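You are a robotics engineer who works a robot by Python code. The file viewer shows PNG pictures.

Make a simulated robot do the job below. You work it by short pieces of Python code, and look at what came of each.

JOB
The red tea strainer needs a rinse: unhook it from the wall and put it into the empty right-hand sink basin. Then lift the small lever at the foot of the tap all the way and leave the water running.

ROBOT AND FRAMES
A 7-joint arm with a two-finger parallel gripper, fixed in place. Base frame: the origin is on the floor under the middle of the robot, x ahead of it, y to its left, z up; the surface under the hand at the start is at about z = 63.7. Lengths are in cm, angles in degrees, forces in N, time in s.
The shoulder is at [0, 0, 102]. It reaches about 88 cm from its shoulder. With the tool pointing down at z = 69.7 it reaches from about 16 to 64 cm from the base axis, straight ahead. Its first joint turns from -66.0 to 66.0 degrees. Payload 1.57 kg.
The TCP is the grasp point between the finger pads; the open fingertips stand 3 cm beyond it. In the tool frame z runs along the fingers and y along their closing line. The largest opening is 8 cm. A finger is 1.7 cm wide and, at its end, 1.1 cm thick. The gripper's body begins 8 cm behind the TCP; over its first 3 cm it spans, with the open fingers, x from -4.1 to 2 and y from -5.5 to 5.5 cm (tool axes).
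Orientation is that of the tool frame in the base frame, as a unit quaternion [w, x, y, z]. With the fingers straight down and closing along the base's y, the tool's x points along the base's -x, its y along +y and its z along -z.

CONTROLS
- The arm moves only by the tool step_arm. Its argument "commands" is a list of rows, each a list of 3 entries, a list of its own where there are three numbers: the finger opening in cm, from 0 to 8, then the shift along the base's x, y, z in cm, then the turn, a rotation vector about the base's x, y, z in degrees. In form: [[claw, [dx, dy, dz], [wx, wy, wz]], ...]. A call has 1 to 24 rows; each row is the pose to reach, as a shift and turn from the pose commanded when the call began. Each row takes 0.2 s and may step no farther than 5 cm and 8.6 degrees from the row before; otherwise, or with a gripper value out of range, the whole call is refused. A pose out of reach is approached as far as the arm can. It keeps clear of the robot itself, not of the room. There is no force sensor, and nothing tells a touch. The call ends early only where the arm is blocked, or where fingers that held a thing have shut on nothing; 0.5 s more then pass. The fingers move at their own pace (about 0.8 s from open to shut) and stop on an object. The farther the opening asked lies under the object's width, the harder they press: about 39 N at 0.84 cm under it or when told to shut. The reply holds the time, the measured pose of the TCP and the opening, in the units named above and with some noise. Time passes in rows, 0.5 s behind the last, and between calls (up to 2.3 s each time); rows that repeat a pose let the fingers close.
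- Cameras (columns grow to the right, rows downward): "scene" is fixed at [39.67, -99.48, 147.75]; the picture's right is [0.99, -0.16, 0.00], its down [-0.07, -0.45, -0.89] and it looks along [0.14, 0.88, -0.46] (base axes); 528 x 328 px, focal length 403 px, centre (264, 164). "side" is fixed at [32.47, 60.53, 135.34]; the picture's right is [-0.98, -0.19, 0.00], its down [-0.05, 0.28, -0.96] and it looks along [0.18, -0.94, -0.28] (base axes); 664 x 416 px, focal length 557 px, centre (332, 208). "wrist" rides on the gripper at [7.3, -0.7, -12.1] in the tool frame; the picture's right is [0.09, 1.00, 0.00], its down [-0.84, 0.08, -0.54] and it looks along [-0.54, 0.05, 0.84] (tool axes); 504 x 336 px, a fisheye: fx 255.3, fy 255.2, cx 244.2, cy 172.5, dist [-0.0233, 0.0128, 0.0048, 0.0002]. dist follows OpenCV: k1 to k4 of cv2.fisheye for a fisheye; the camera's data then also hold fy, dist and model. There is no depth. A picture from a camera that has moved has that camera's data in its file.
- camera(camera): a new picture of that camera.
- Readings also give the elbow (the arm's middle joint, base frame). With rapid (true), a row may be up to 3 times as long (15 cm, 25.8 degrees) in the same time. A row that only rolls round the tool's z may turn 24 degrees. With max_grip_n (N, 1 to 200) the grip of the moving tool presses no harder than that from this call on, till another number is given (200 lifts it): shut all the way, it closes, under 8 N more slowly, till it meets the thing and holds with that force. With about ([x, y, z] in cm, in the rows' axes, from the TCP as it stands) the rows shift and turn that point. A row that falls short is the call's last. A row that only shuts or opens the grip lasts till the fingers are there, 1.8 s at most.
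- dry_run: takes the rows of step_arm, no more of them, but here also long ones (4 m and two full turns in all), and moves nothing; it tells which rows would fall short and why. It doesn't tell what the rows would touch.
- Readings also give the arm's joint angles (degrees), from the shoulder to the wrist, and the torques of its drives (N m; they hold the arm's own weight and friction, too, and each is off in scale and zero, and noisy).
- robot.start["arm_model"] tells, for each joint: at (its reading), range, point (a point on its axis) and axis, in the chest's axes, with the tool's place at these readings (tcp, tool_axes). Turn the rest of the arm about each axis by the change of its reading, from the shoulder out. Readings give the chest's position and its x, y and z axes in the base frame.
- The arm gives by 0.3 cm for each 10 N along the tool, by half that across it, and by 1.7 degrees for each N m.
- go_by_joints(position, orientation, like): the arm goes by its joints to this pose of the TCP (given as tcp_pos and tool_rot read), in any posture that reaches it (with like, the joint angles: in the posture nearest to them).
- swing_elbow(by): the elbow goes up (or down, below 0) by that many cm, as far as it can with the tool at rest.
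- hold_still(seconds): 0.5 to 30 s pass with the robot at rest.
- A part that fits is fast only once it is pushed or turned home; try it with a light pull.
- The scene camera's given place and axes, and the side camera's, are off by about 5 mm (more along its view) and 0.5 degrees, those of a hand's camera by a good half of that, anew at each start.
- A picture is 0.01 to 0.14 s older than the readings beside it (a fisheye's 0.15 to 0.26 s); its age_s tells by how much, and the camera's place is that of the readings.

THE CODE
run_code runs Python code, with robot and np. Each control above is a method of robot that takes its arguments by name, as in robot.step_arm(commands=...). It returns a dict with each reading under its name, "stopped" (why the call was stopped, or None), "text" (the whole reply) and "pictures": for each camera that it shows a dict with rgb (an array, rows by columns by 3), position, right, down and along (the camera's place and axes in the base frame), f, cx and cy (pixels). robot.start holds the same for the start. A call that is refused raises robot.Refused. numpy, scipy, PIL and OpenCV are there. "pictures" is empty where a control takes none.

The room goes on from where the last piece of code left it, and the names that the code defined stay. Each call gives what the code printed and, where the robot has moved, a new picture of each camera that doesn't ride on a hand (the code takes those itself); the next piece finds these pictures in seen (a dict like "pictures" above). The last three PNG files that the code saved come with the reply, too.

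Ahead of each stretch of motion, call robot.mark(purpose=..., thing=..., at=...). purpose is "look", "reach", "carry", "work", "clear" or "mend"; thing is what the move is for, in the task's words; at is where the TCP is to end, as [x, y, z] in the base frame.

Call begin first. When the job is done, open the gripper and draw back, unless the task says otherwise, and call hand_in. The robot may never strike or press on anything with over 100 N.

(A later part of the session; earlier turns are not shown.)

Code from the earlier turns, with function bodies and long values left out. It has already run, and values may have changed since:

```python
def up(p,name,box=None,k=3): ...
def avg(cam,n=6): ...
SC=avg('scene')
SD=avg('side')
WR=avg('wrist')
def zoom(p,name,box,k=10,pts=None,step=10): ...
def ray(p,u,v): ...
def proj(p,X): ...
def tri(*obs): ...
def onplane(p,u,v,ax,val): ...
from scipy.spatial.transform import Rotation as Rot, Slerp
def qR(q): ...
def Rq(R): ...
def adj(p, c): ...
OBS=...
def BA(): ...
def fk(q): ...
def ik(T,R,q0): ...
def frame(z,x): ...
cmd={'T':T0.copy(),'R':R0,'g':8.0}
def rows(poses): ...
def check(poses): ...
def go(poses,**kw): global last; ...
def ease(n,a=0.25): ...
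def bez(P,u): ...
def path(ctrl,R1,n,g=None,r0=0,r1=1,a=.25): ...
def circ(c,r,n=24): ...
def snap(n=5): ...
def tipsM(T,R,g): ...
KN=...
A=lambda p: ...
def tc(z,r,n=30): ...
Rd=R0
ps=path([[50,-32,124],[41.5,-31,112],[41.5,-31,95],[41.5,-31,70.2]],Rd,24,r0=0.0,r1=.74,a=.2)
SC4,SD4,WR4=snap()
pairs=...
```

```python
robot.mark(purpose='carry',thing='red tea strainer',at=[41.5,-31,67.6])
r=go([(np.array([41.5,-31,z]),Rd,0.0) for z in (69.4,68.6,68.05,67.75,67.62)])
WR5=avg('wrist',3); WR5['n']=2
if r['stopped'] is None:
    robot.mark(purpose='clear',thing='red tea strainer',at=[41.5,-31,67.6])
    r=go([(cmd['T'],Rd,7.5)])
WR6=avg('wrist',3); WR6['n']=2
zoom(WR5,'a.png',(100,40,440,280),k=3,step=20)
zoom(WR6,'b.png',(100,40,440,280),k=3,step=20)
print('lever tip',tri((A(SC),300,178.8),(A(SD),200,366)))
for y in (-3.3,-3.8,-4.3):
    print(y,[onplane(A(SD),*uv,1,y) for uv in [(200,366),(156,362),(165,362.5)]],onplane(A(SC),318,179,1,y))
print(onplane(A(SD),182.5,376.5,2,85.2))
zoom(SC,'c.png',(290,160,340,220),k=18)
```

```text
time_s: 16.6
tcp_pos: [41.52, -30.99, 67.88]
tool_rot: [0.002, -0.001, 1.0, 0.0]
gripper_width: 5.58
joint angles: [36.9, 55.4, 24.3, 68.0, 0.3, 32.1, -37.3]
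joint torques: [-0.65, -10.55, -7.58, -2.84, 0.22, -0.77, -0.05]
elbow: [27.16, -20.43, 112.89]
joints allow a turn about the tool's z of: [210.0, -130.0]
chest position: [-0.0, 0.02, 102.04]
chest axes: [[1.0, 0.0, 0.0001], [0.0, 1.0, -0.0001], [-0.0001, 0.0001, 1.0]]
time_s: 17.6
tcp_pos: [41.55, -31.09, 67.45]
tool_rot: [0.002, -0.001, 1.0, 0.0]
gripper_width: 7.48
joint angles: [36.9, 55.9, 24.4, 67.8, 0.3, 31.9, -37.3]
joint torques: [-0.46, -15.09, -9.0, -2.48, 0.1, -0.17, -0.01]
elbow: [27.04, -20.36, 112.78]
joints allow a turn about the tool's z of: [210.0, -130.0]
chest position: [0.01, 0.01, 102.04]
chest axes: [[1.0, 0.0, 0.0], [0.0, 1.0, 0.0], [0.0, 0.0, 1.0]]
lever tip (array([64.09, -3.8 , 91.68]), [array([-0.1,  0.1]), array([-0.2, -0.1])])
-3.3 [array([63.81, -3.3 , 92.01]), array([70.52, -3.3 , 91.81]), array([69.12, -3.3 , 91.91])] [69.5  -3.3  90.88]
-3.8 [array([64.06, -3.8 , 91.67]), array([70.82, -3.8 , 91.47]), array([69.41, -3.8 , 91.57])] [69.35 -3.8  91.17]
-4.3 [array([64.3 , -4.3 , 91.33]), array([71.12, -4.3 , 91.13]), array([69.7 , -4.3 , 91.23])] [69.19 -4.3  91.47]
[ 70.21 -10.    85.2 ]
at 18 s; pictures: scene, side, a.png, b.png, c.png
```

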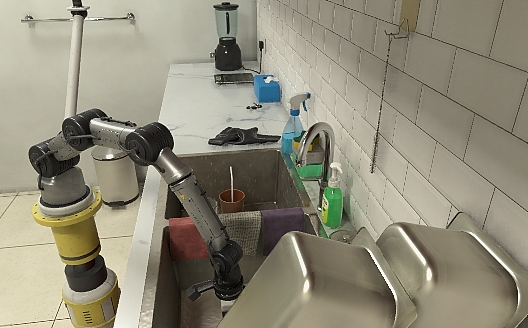

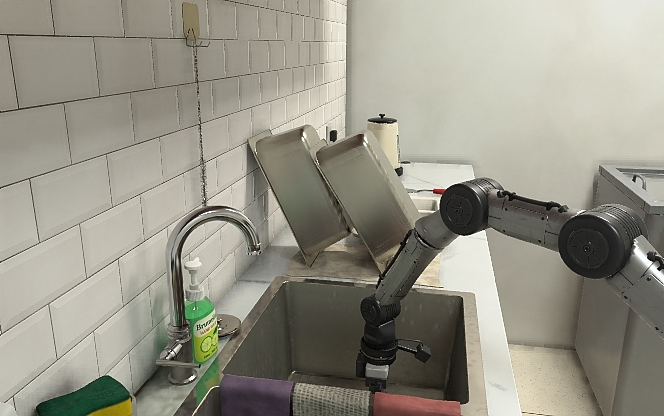

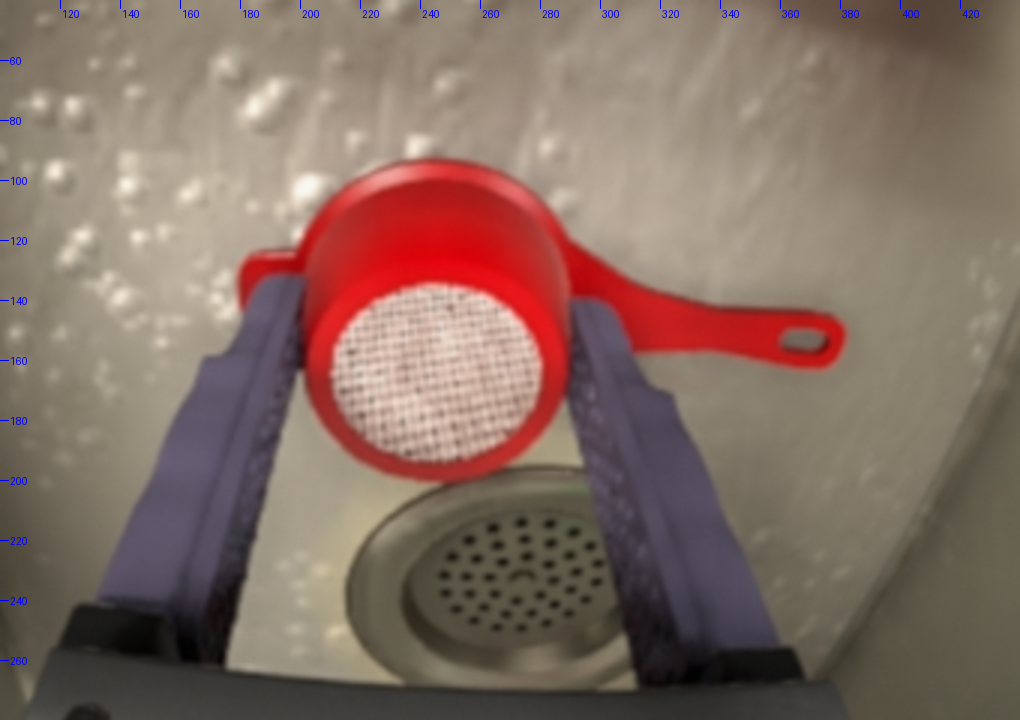

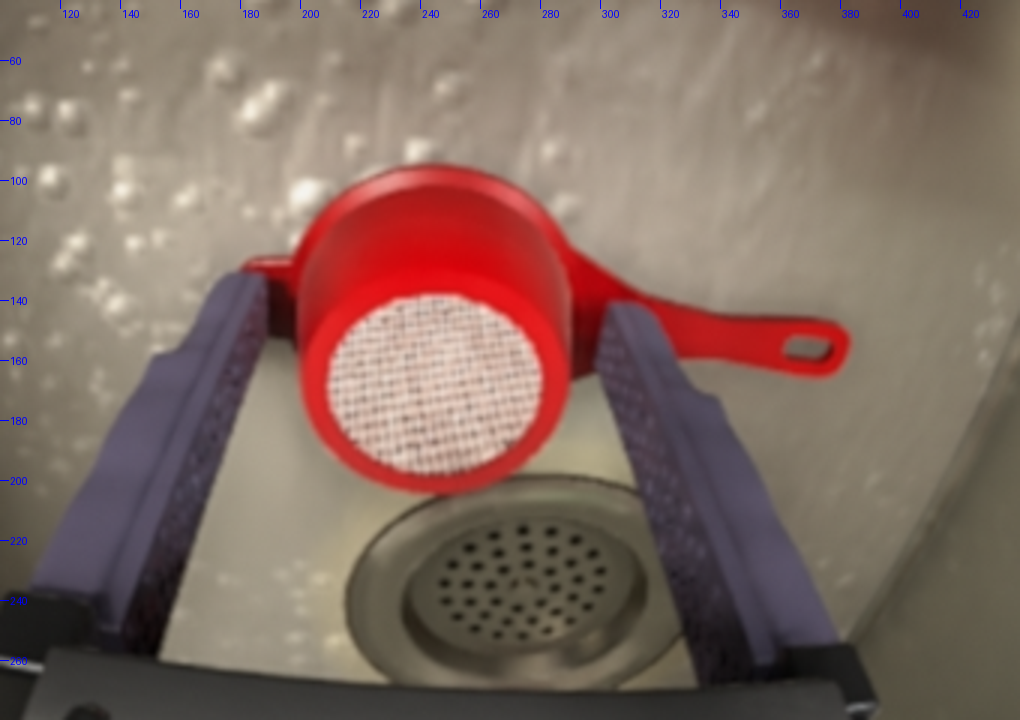

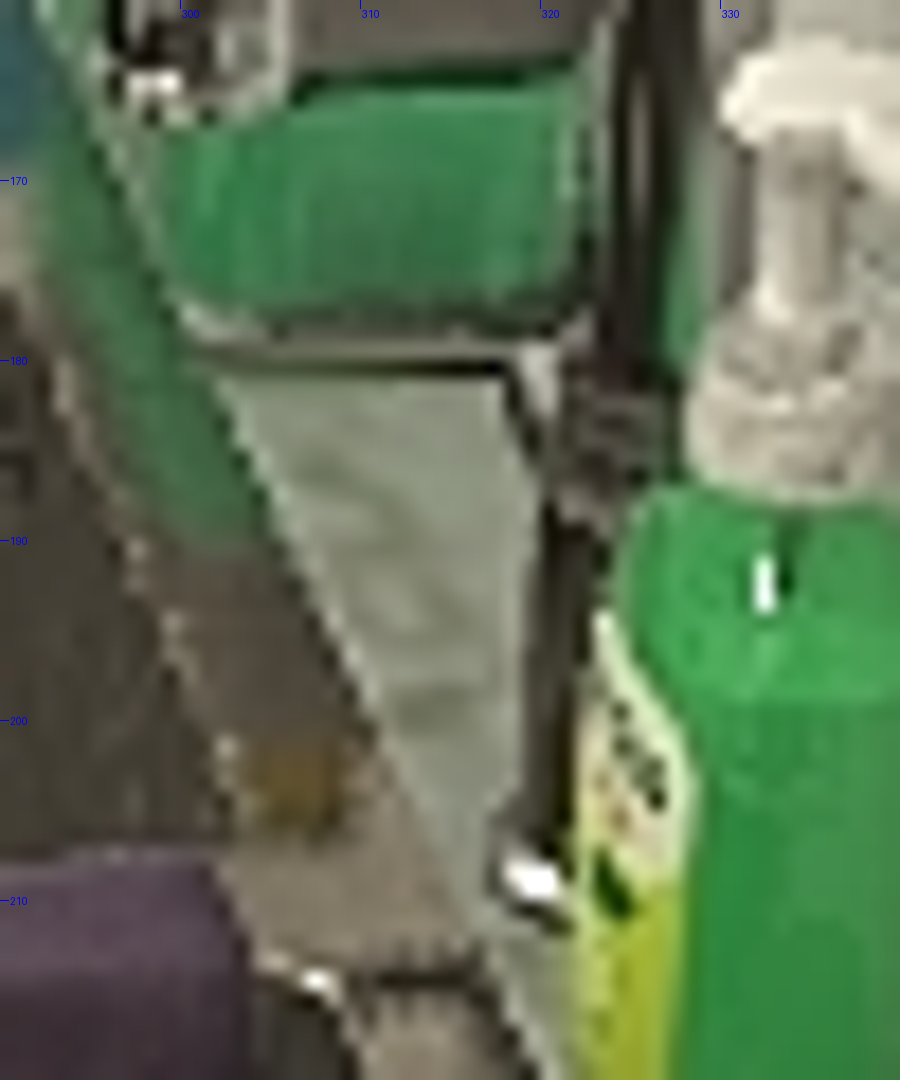

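```python
pit=np.radians(54); zt=np.array([np.cos(pit),0,-np.sin(pit)]); Rl=frame(zt,[-1,0,0])
pinch=np.array([65.0,-4.0,91.5]); preL=pinch-zt*7
ps=path([[41.5,-31,97],[40,-30,108],[46,-5,106],preL-zt*7,preL],Rl,24,r0=.3,r1=.92,a=.22)
ps=[(T,R,7.5 if i<8 else 3.0) for i,(T,R,g) in enumerate(ps)]
print(check(ps))
b0=np.array([70.2,-10,0]);sp=np.array([60.44,-17.9,0]);rad=np.linalg.norm(sp-b0)/2
tap=np.array([b0+[0,0,z] for z in np.arange(85,104.5,1)]+[(b0+sp)/2+(b0-sp)/2*np.cos(t)+[0,0,104.5+rad*np.sin(t)] for t in np.linspace(0,np.pi,20)]+[sp+[0,0,103.7]])
hand=np.array([[x,y,z] for x in(-.85,.85) for y in(-5.2,5.2) for z in(3,0,-4,-8)]+[[x,y,z] for x in(-4.1,2) for y in(-5.5,0,5.5) for z in(-8,-11)]+[[4*np.cos(t),4*np.sin(t),z] for t in np.arange(0,6.28,.785) for z in(-14,-18,-22,-25)]+[[10.5,y,z] for y in(-2.5,1) for z in(-11,-15)])
q=np.array(last['joint angles'])
for i,(T,R,g) in enumerate(ps):
    q,e=ik(T,R,q); H=T+R.apply(hand); print(T,q,round(e,2),'tap',(np.linalg.norm(H[:,None]-tap[None],axis=2).min()-1.2).round(1),'low',H[:,2].min().round(1),'minx',H[:,0].min().round(1))
print(robot.dry_run(commands=rows(ps))['text'])
zoom(SD,'a.png',(20,180,300,416),k=4,pts=[proj(A(SD),t) for t in tap])
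```

```text
(24, [np.float64(3.4857137444471102), np.float64(3.0992786611533645)])
[ 41.5  -31.    67.95] [ 36.76  55.27  24.32  68.16  -0.    32.25 -36.75] 0.0 tap 20.7 low 65.0 minx 31.0
[ 41.5  -31.    68.94] [ 36.76  54.    24.19  68.93  -0.    32.88 -36.75] 0.0 tap 20.3 low 65.9 minx 31.0
[ 41.49 -30.99  70.59] [ 36.76  51.95  23.92  70.12  -0.    34.01 -36.75] 0.0 tap 19.6 low 67.6 minx 31.0
[ 41.48 -30.97  72.9 ] [ 36.75  49.19  23.43  71.63  -0.    35.75 -36.74] 0.0 tap 18.8 low 69.9 minx 31.0
[ 41.46 -30.92  75.87] [ 36.71  45.86  22.63  73.3   -0.    38.22 -36.7 ] 0.0 tap 18.1 low 72.9 minx 31.0
[ 41.44 -30.78  79.35] [ 36.6   42.23  21.48  74.87  -0.    41.42 -36.6 ] 0.0 tap 17.8 low 76.4 minx 30.9
[ 41.43 -30.52  82.83] [ 36.38  38.88  20.15  76.05  -0.    44.91 -36.37] 0.0 tap 17.7 low 79.8 minx 30.9
[ 41.44 -30.08  86.29] [ 35.98  35.8   18.68  76.88  -0.    48.64 -35.97] 0.0 tap 16.3 low 83.3 minx 30.9
[ 41.51 -29.39  89.7 ] [ 35.89  31.62  17.9   78.9    1.78  49.71 -37.01] 0.0 tap 15.5 low 86.7 minx 30.4
[ 41.68 -28.35  93.02] [ 35.6   27.2   17.3   81.21   4.11  49.97 -38.13] 0.0 tap 15.2 low 90.0 minx 29.8
[ 42.01 -26.84  96.14] [ 34.72  22.99  16.69  83.38   6.31  50.1  -38.48] 0.0 tap 14.7 low 93.1 minx 29.4
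[ 42.57 -24.79  98.9 ] [ 33.04  19.07  16.2   85.49   8.26  49.77 -37.86] 0.0 tap 14.5 low 95.8 minx 29.3
[ 43.42 -22.23 101.09] [ 30.46  15.61  15.94  87.53   9.88  48.59 -36.2 ] 0.0 tap 14.5 low 98.0 minx 29.5
[ 44.58 -19.34 102.63] [ 27.08  12.84  15.97  89.37  11.09  46.39 -33.65] 0.0 tap 13.9 low 99.5 minx 30.0
[ 46.04 -16.3  103.53] [ 23.15  10.94  16.27  90.84  11.82  43.2  -30.44] 0.0 tap 12.1 low 100.4 minx 30.9
[ 47.77 -13.31 103.86] [ 18.94  10.05  16.79  91.74  12.06  39.2  -26.8 ] 0.0 tap 9.7 low 100.8 minx 32.1
[ 49.79 -10.47 103.7 ] [ 14.78  10.25  17.46  91.94  11.81  34.59 -22.97] 0.0 tap 7.9 low 100.6 minx 33.6
[ 52.09  -7.94 103.08] [ 10.97  11.61  18.23  91.31  11.18  29.58 -19.26] 0.0 tap 7.0 low 100.1 minx 35.5
[ 54.68  -5.89 101.98] [  7.89  14.14  19.05  89.8   10.53  24.32 -16.22] 0.0 tap 7.3 low 99.0 minx 37.6
[ 57.03  -4.69 100.63] [  6.08  17.08  19.86  87.87  10.6   19.71 -14.92] 0.0 tap 7.6 low 97.7 minx 39.1
[58.84 -4.17 99.3 ] [  5.2   20.7   19.55  84.96   9.34  19.15 -13.05] 0.0 tap 7.2 low 96.4 minx 40.9
[60.04 -4.02 98.18] [  4.89  23.28  19.43  82.91   8.99  18.69 -12.48] 0.0 tap 6.6 low 95.2 minx 42.1
[60.69 -4.   97.43] [  4.8   24.77  19.45  81.78   8.99  18.3  -12.42] 0.0 tap 5.9 low 94.5 minx 42.8
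[60.89 -4.   97.16] [  4.78  25.25  19.47  81.43   9.02  18.15 -12.44] 0.0 tap 5.7 low 94.2 minx 43.0
every row is in reach
at 18 s; pictures: scene, side, a.png
```

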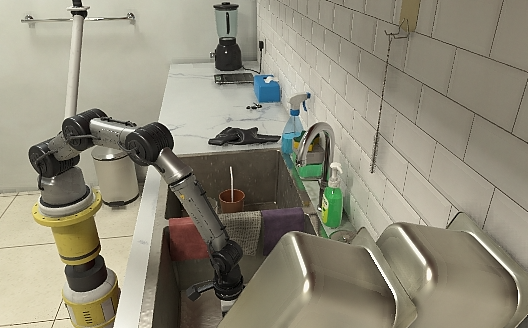

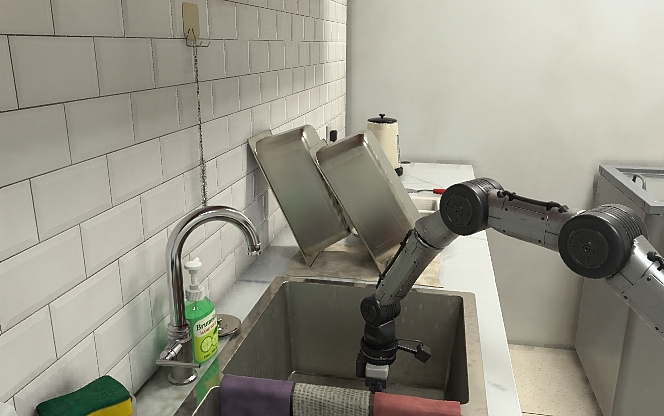

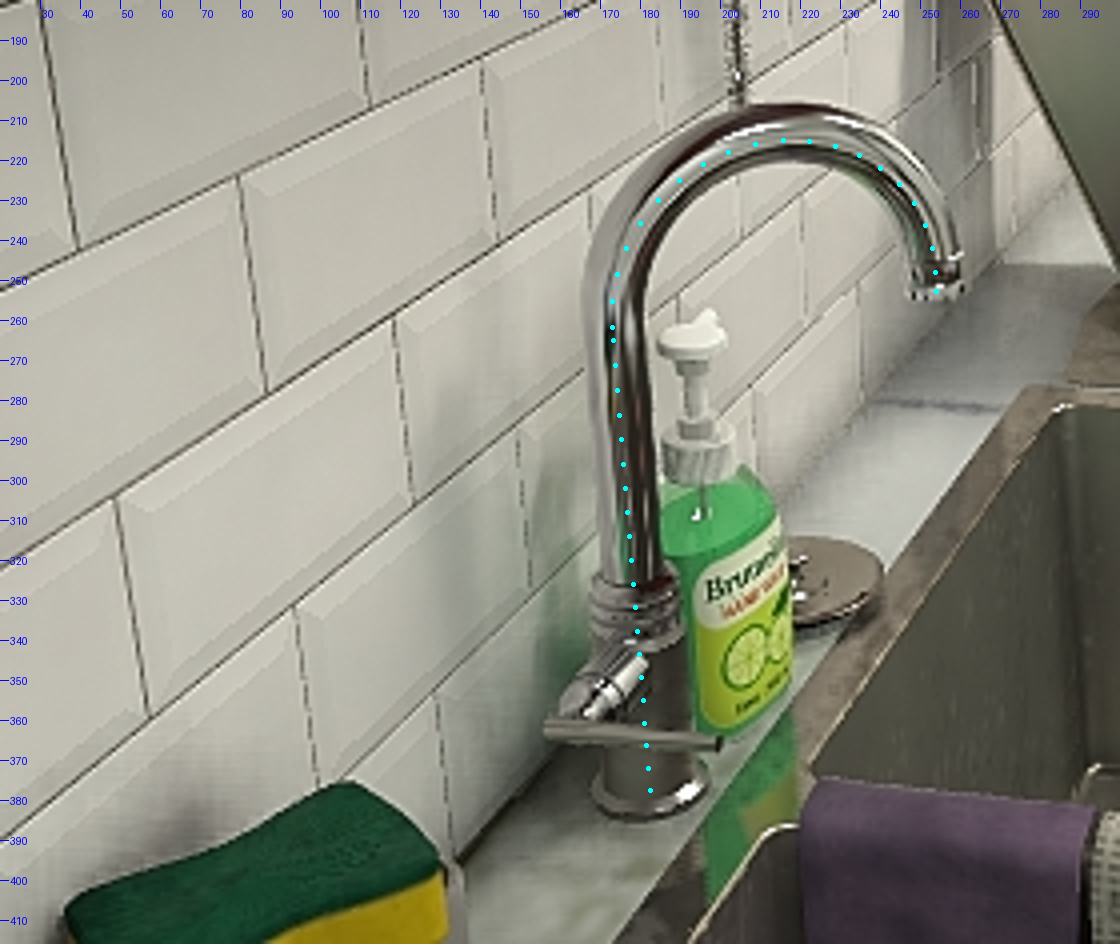

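```python
robot.mark(purpose='clear',thing='red tea strainer',at=[41.5,-31,80])
r=go(path([[41.5,-31,80]],Rd,6,a=.35))
WR7=avg('wrist',1); WR7['n']=2
robot.mark(purpose='reach',thing='small lever at the foot of the tap',at=list(map(float,pinch-zt*2)))
ps=path([[41.5,-31,99],[40,-30,106],[46,-5,106],preL-zt*7,preL],Rl,20,g=3.0,r0=.15,r1=.92,a=.22); print(check(ps))
print(min((np.linalg.norm((T+R.apply(hand))[:,None]-tap[None],axis=2).min()-1.2) for T,R,g in ps))
r=go(ps)
SC8,SD8,WR8=snap(); T8=cmd['T'].copy()
zoom(WR7,'a.png',(0,0,504,336),k=2,step=20)
zoom(SD8,'b.png',(140,280,280,400),k=8,pts=[proj(A(SD8),m) for m in tipsM(T8,Rl,3)])
zoom(WR8,'c.png',(120,40,380,260),k=5,pts=[proj(A(WR8),m) for m in [[64.2,-4,91.5],[69.8,-4,91.4]]+tipsM(T8,Rl,3)])
```

```text
time_s: 19.2
tcp_pos: [41.43, -30.86, 79.92]
tool_rot: [0.002, -0.001, 1.0, 0.0]
gripper_width: 7.48
joint angles: [36.8, 41.6, 21.6, 74.7, 0.2, 42.0, -37.2]
joint torques: [-0.64, -14.17, -9.55, -3.11, 0.13, -0.04, 0.0]
elbow: [24.12, -17.66, 121.69]
joints allow a turn about the tool's z of: [210.0, -130.0]
chest position: [0.01, 0.01, 102.04]
chest axes: [[1.0, 0.0, 0.0], [0.0, 1.0, 0.0], [0.0, 0.0, 1.0]]
(20, [np.float64(3.465438963158896), np.float64(2.990033222591365)])
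5.713961105723232
time_s: 23.5
tcp_pos: [60.91, -4.03, 97.06]
tool_rot: [0.307, 0.0, 0.952, 0.0]
gripper_width: 3.05
joint angles: [4.8, 24.6, 21.2, 80.0, 8.8, 18.7, -12.3]
joint torques: [-0.6, -12.67, -9.66, -4.07, 0.19, -0.77, -0.05]
elbow: [22.61, -1.85, 129.56]
joints allow a turn about the tool's z of: [180.0, -160.0]
chest position: [0.01, 0.01, 102.04]
chest axes: [[1.0, 0.0, 0.0], [0.0, 1.0, 0.0], [0.0, 0.0, 1.0]]
at 24 s; pictures: scene, side, a.png, b.png, c.png
```

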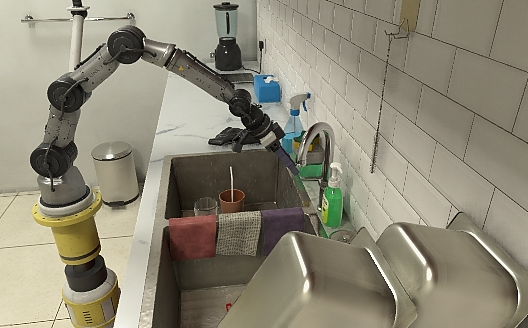

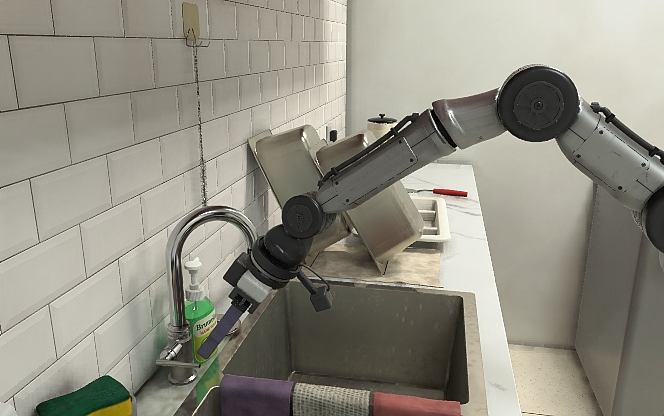

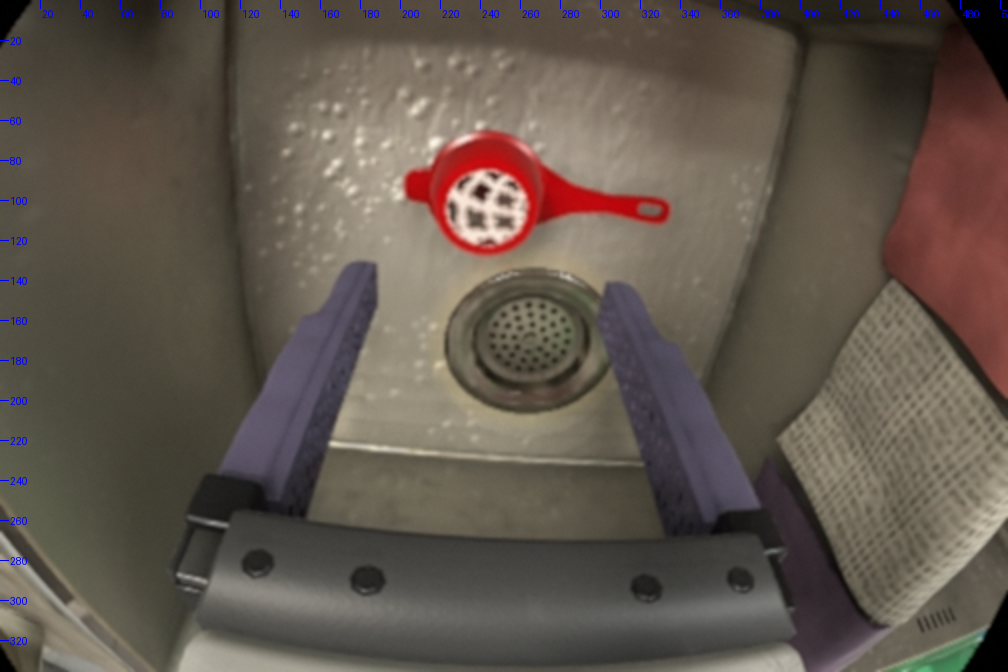

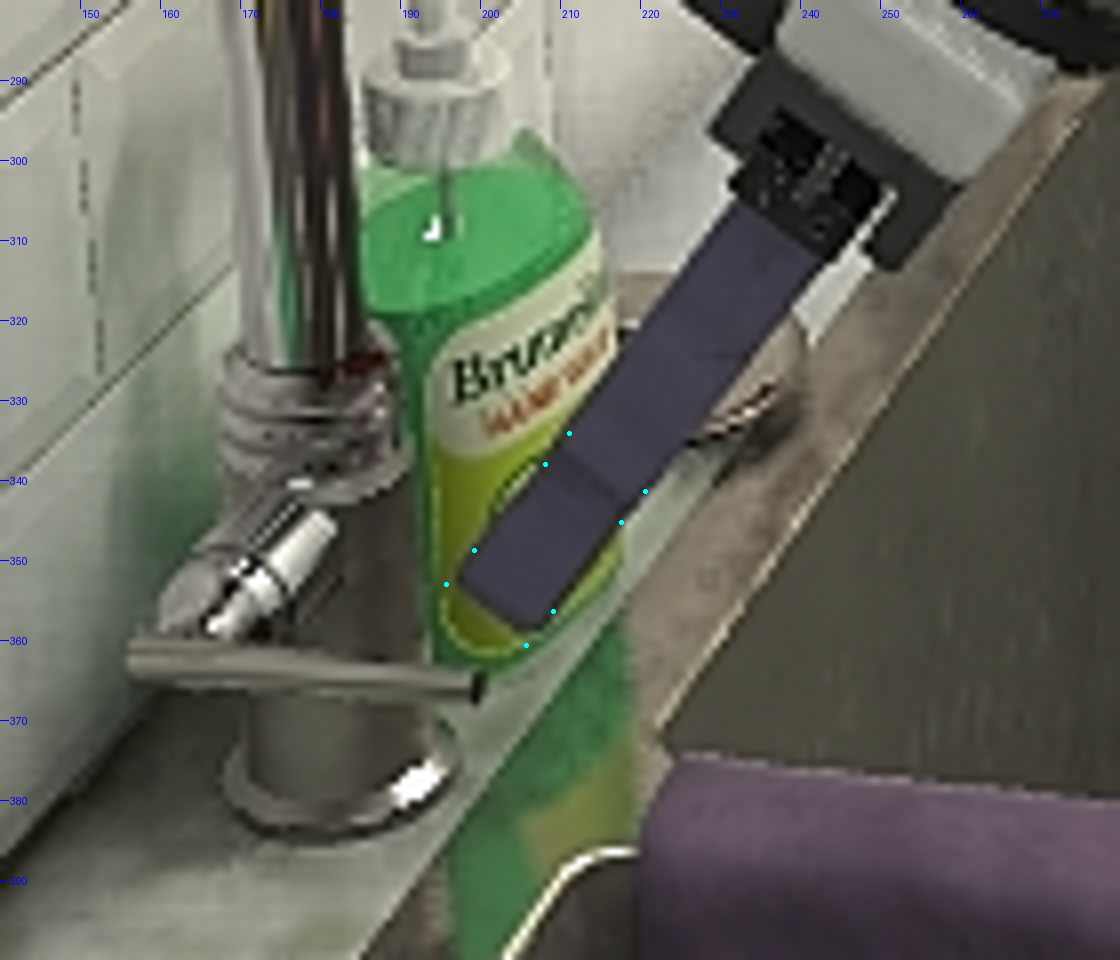

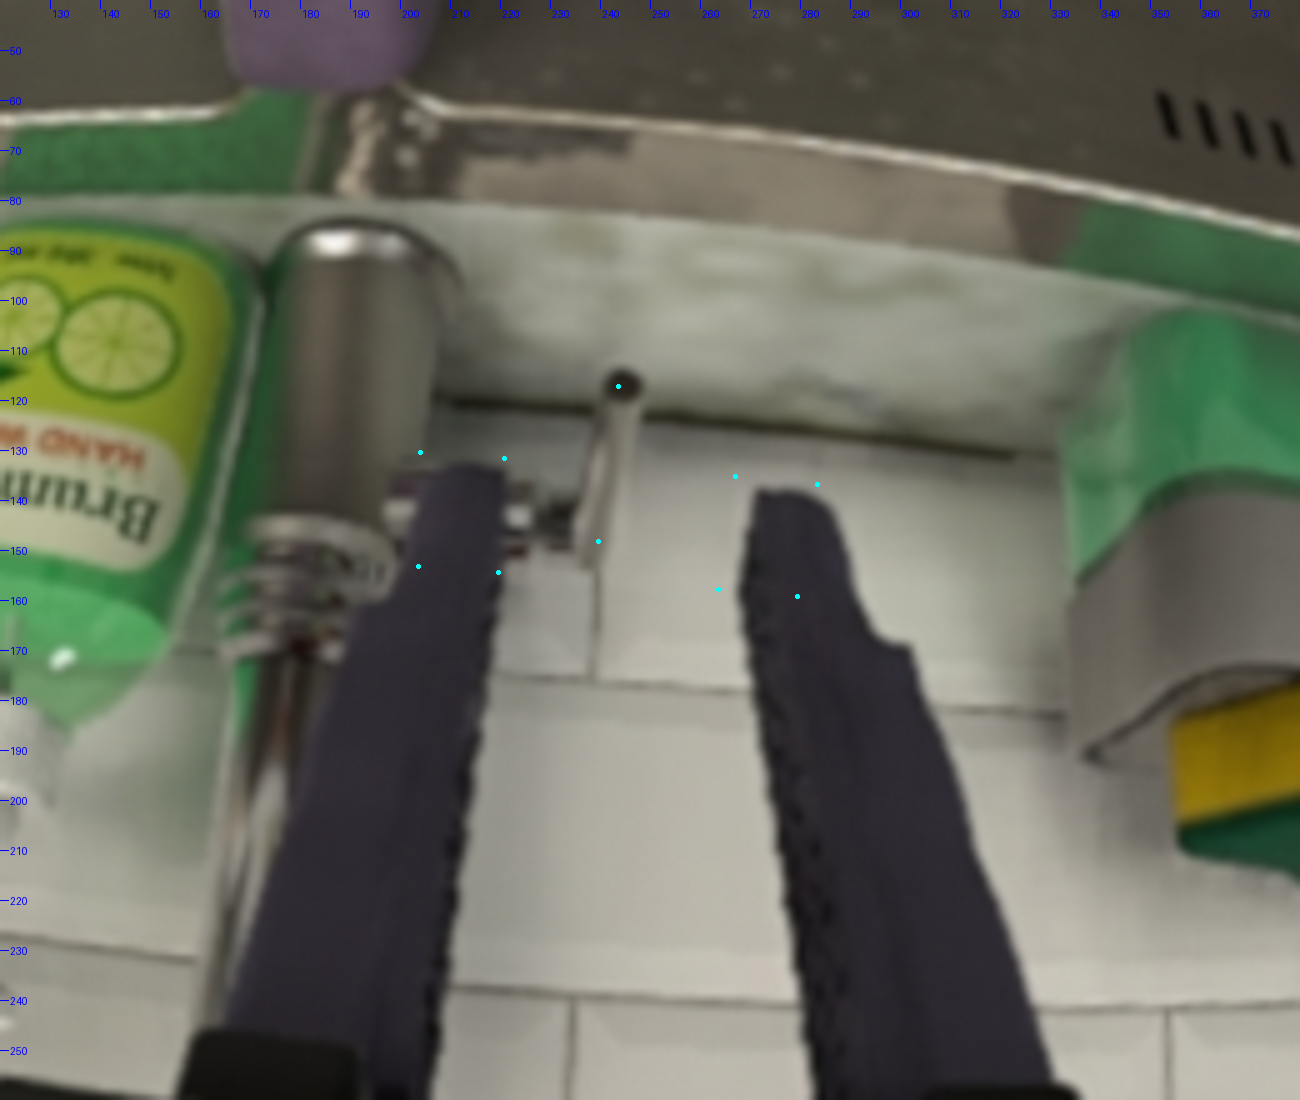

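```python
OBS['ltip']=[(SC,300.5,179.6),(SD,199.8,366),(WR8,244.5,117)]
OBS['ltail']=[(SD,156.5,362),(WR8,238,151.5)]
KN+=[(SD8,T8+[0,0,-.08],Rl,[0,2.55,3],201.8,355.8)]
C,PT,o=BA(); print(C,o.x[18],o.cost)
for n in ('ltip','ltail'): print(n,PT[n],[(proj(A(p),PT[n])-[u,v]).round(1) for p,u,v in OBS[n]])
y=PT['ltail'][1]
print('stub',tri((A(WR8),226,144),(A(SD),166.5,356)))
print('foot',onplane(A(SD),182.5,376.5,2,85.4), tri((A(WR8),181,168),(A(SD),178,322)))
print('pivot',onplane(A(WR8),235,145.8,0,70))
zoom(WR8,'a.png',(190,100,280,170),k=14)
print(np.linalg.norm(PT['ltip']-A(WR8)['position'])*7.5/255)
pv=np.array([70,y,PT['ltail'][2]])
zoom(SD8,'b.png',(150,330,210,390),k=16,pts=[proj(A(SD8),pv+[r_*np.cos(t),dy,r_*np.sin(t)]) for dy,r_ in((0,0),(-1.2,.85),(-4.3,.85)) for t in np.arange(0,6.28,.5)])
```

```text
[[ 0.08 -0.18 -0.38 -0.37 -0.48 -0.06]
 [ 0.1   0.13 -0.15 -0.06 -0.17 -0.2 ]
 [-0.06 -0.07 -0.29 -0.13 -0.03  0.08]] 0.010069762356503753 11.100095845530944
ltip [64.27 -3.94 91.39] [array([-0. ,  0.2]), array([0., 0.]), array([0. , 0.1])]
ltail [71.07 -4.11 91.11] [array([-0., -0.]), array([ 0., -0.])]
stub (array([70.1 , -5.44, 91.13]), [array([-1. ,  2.4]), array([0.5, 1.7])])
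foot [70.05 -9.46 85.4 ] (array([70.08, -9.61, 94.24]), [array([-2.2,  4.5]), array([0.5, 3.2])])
pivot [70.   -4.47 91.04]
0.5878761542309646
at 24 s; pictures: a.png, b.png
```

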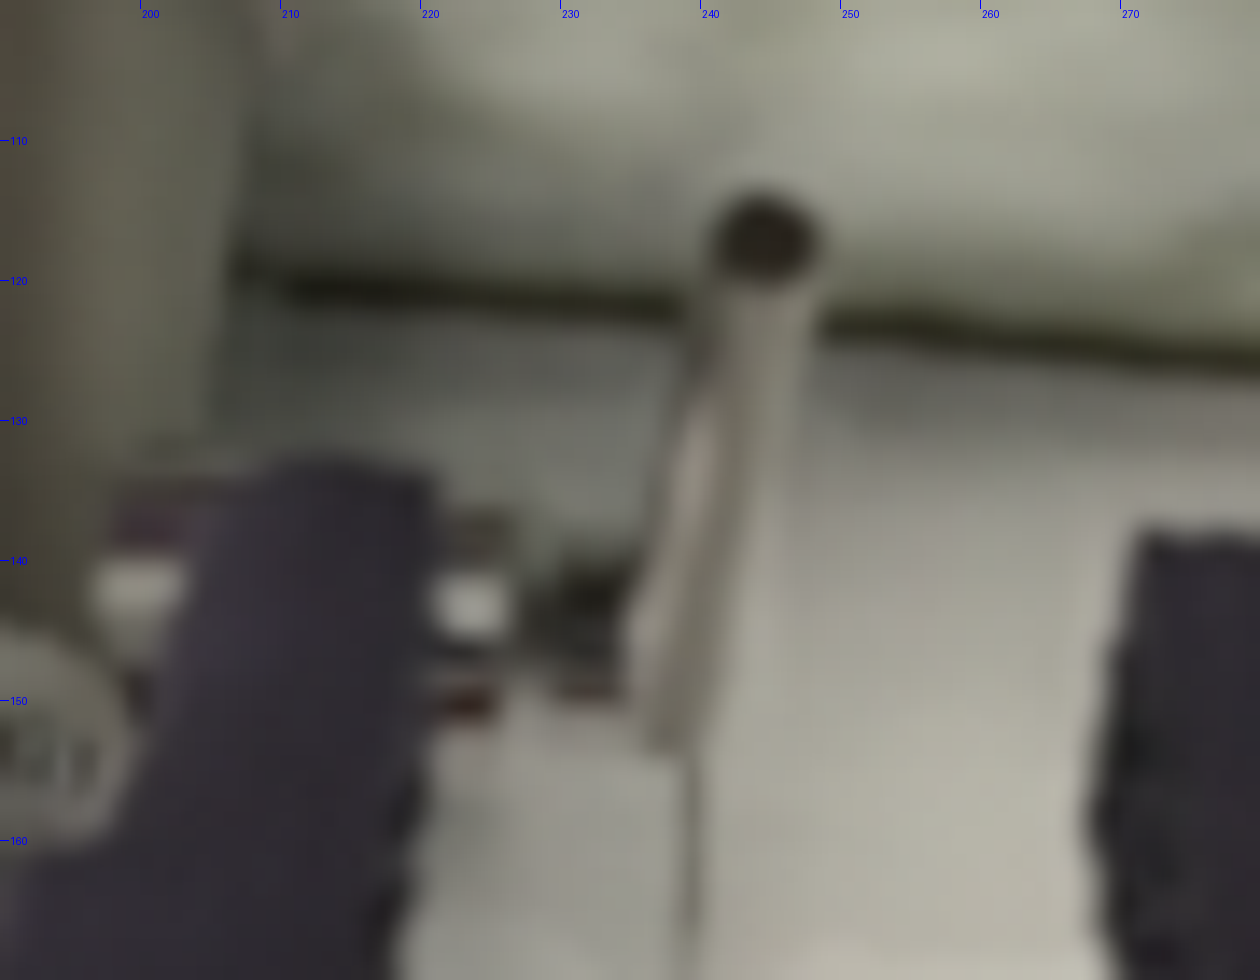

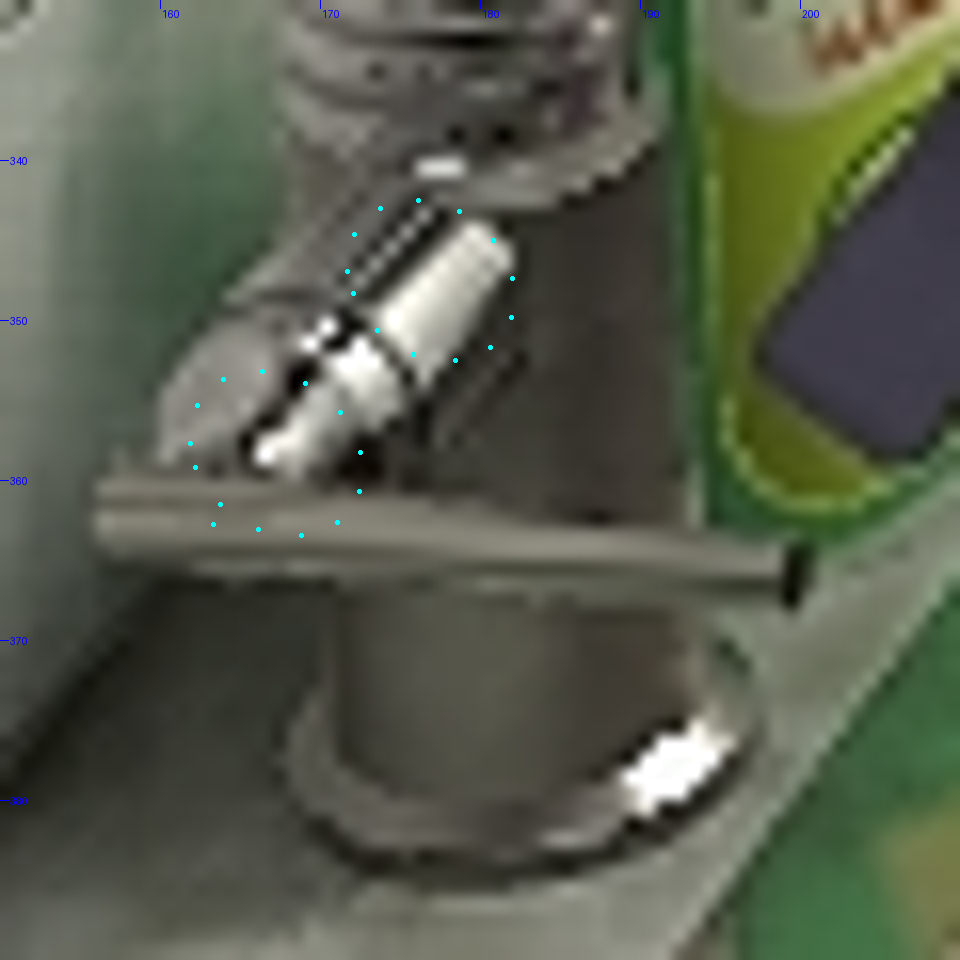

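```python
pv=np.array([69.95,-4.02,91.2]); pinch=np.array([65.15,-4.02,91.37]); bias=np.array([0,0,.08])
GL=pinch-zt*2.0+bias
robot.mark(purpose='reach',thing='small lever at the foot of the tap',at=list(map(float,GL)))
r=go(path([GL],Rl,7,a=.35)+[(GL,Rl,3.0),(GL,Rl,0.0)],max_grip_n=10)
rg0=r
SC9,SD9,WR9=snap()
zoom(SD9,'b.png',(140,280,280,400),k=7)
zoom(WR9,'c.png',(120,60,380,280),k=4)
```

```text
time_s: 27.5
tcp_pos: [63.94, -4.19, 93.01]
tool_rot: [0.307, 0.005, 0.952, -0.002]
gripper_width: 0.81
joint angles: [4.5, 32.4, 21.0, 74.1, 7.8, 16.8, -10.6]
joint torques: [-3.3, -13.13, -10.43, -4.06, 0.13, -0.62, -0.24]
elbow: [26.35, -1.97, 126.25]
joints allow a turn about the tool's z of: [180.0, -160.0]
chest position: [0.01, 0.0, 102.04]
chest axes: [[1.0, 0.0, 0.0], [0.0, 1.0, 0.0001], [0.0, -0.0001, 1.0]]
at 28 s; pictures: scene, side, b.png, c.png
```

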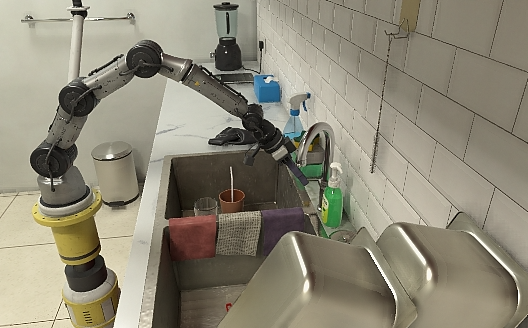

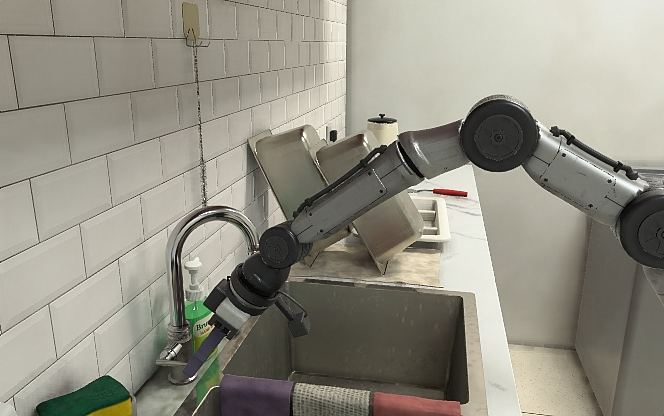

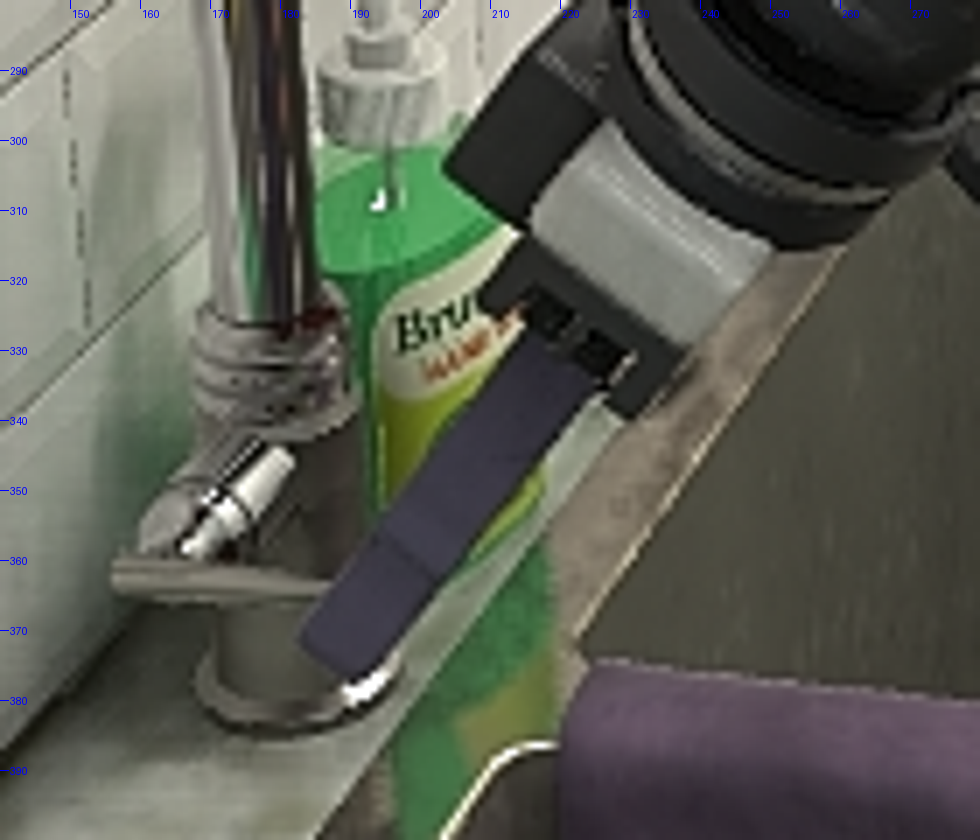

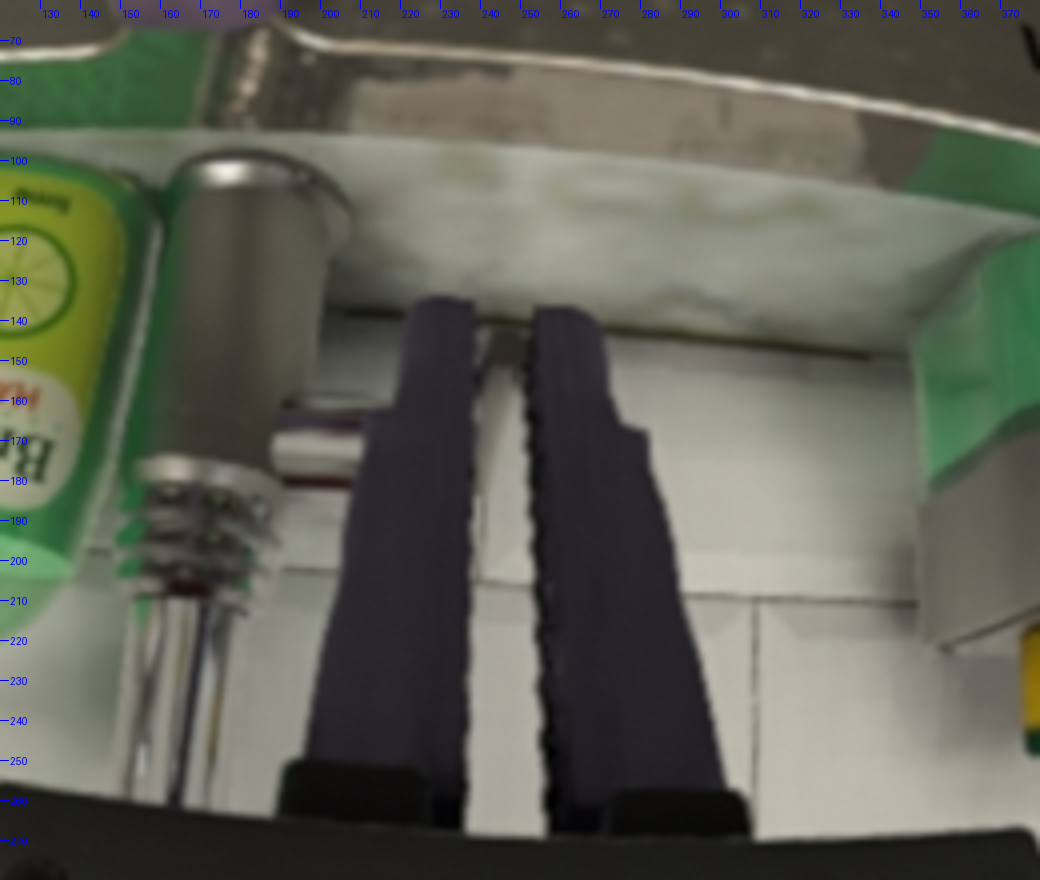

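```python
def arc(th):
    return pv+Rot.from_euler('y',th,degrees=True).apply(pinch-pv)-zt*2.0+bias+[0,-.15,0]
print(arc(0),arc(45),arc(90))
robot.mark(purpose='work',thing='small lever at the foot of the tap',at=list(map(float,arc(45))))
r=go([(arc(t),Rl,0.0) for t in (3,9,17,25,33,40,45)])
def lev(th): return [pv+Rot.from_euler('y',th,degrees=True).apply((PT['ltip']-pv)*k) for k in(-.2,0,.25,.5,.75,1)]
def look(th):
    a,b,c=snap(3)
    zoom(b,'b.png',(135,290,235,390),k=9,pts=[proj(A(b),m) for m in lev(th)])
    zoom(c,'c.png',(120,40,380,260),k=4,pts=[proj(A(c),m) for m in lev(th)])
    return a,b,c
S10=look(45)
```

```text
[63.97 -4.17 93.07] [65.5  -4.17 96.41] [68.94 -4.17 97.7 ]
time_s: 29.3
tcp_pos: [65.32, -4.06, 96.36]
tool_rot: [0.303, 0.003, 0.953, -0.004]
gripper_width: 0.81
joint angles: [4.3, 33.5, 17.4, 69.9, 5.0, 23.9, -7.9]
joint torques: [-0.31, -15.27, -12.53, -6.36, 0.21, -1.77, -0.16]
elbow: [26.43, -1.94, 126.71]
joints allow a turn about the tool's z of: [180.0, -160.0]
chest position: [0.01, 0.01, 102.04]
chest axes: [[1.0, 0.0, 0.0], [0.0, 1.0, 0.0], [0.0, 0.0, 1.0]]
at 30 s; pictures: scene, side, b.png, c.png
```

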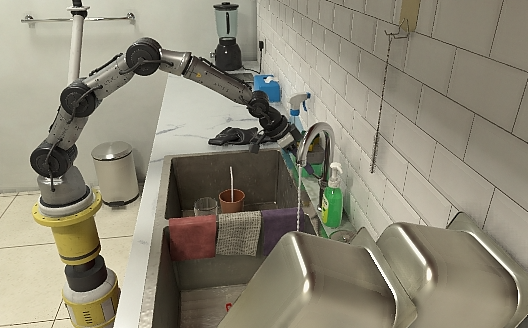

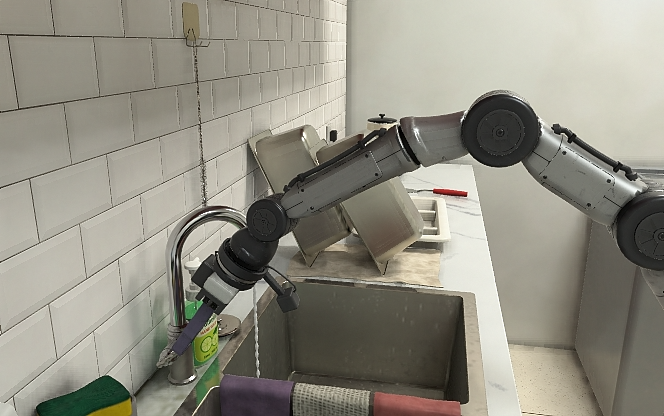

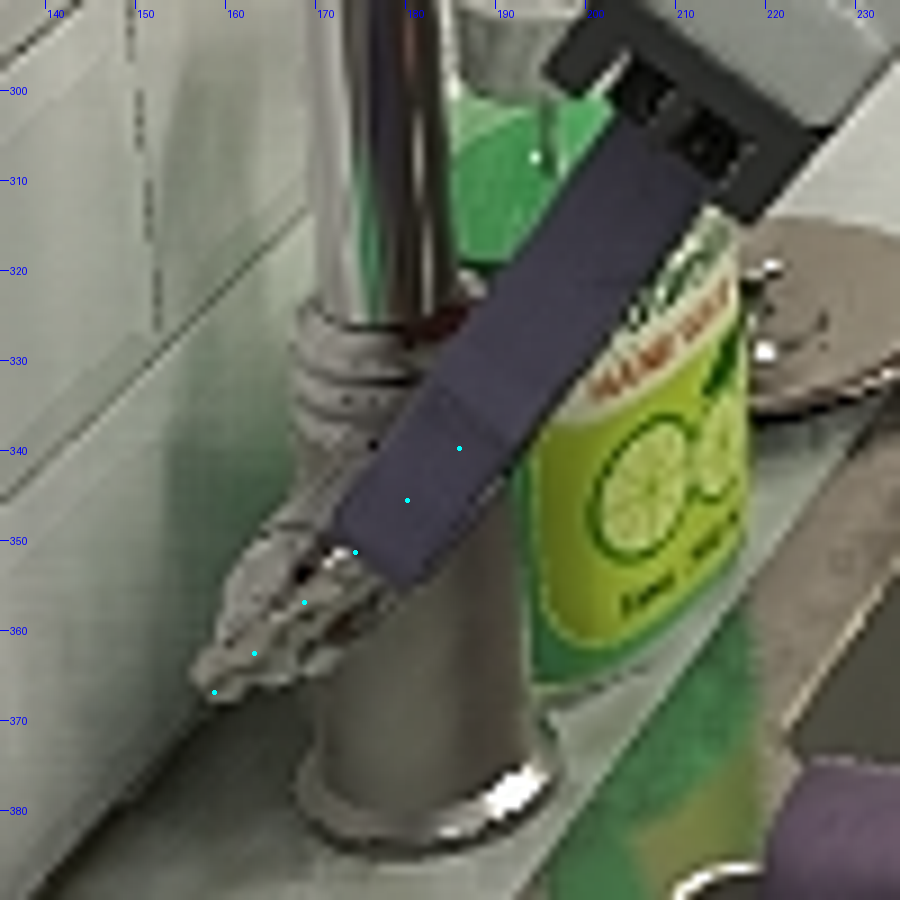

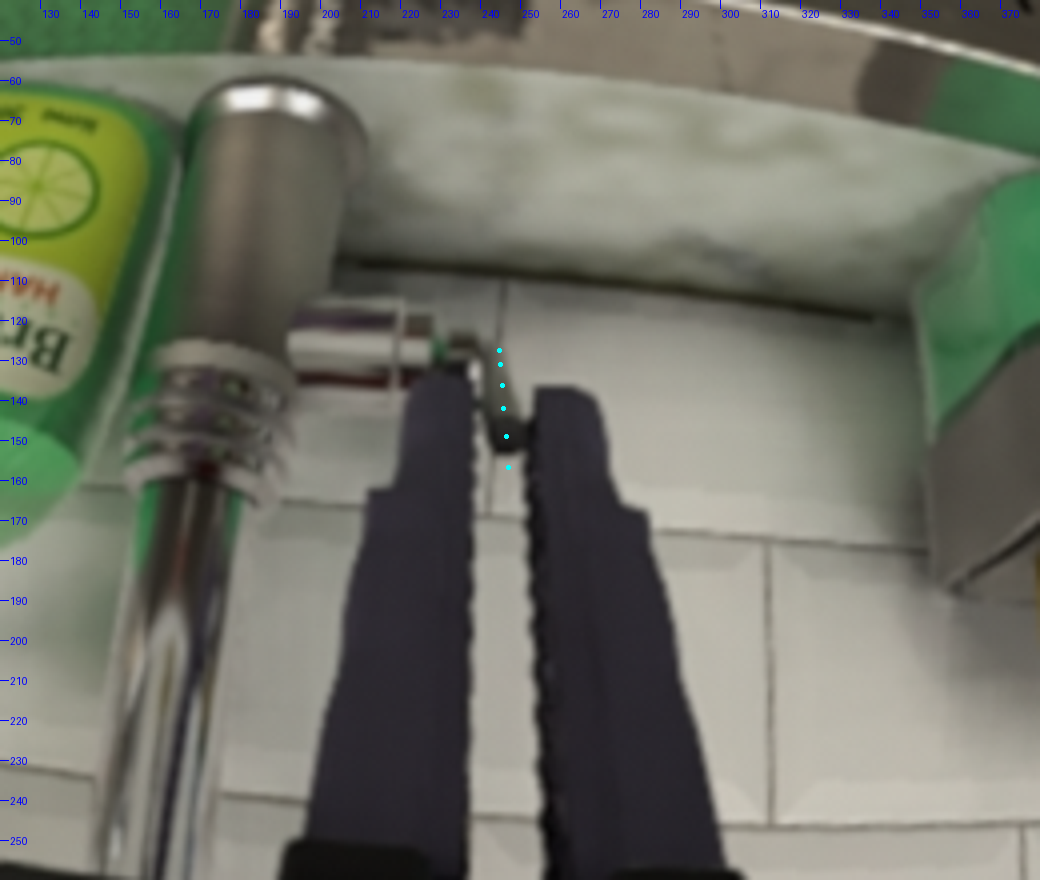

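```python
def ltip(th): return pv+Rot.from_euler('y',th,degrees=True).apply(PT['ltip']-pv)
c=S10[2]
for th in (36,38,40,42,45): print(th,proj(A(c),ltip(th)),qR(last['tool_rot']).inv().apply(ltip(th)-np.array(last['tcp_pos'])))
print('start',proj(A(WR9),ltip(0)),qR(rg0['tool_rot']).inv().apply(ltip(0)-np.array(rg0['tcp_pos'])))
print('stub',proj(A(c),[70,-5.44,91.1]),proj(A(WR8),[70,-5.44,91.1]))
zoom(c,'c.png',(210,100,290,180),k=12)
zoom(S10[0],'a.png',(280,135,345,205),k=14,pts=[proj(A(S10[0]),m) for m in lev(40)])
```

```text
36 [248.5  142.84] [0.84 0.13 1.44]
38 [248.2  146.07] [0.65 0.13 1.39]
40 [247.9  149.26] [0.46 0.13 1.34]
42 [247.6 152.4] [0.26 0.13 1.3 ]
45 [247.14 157.  ] [-0.03  0.13  1.25]
start [249.95 146.12] [0.68 0.25 1.5 ]
stub [227.85 129.13] [225.09 145.64]
at 30 s; pictures: c.png, a.png
```

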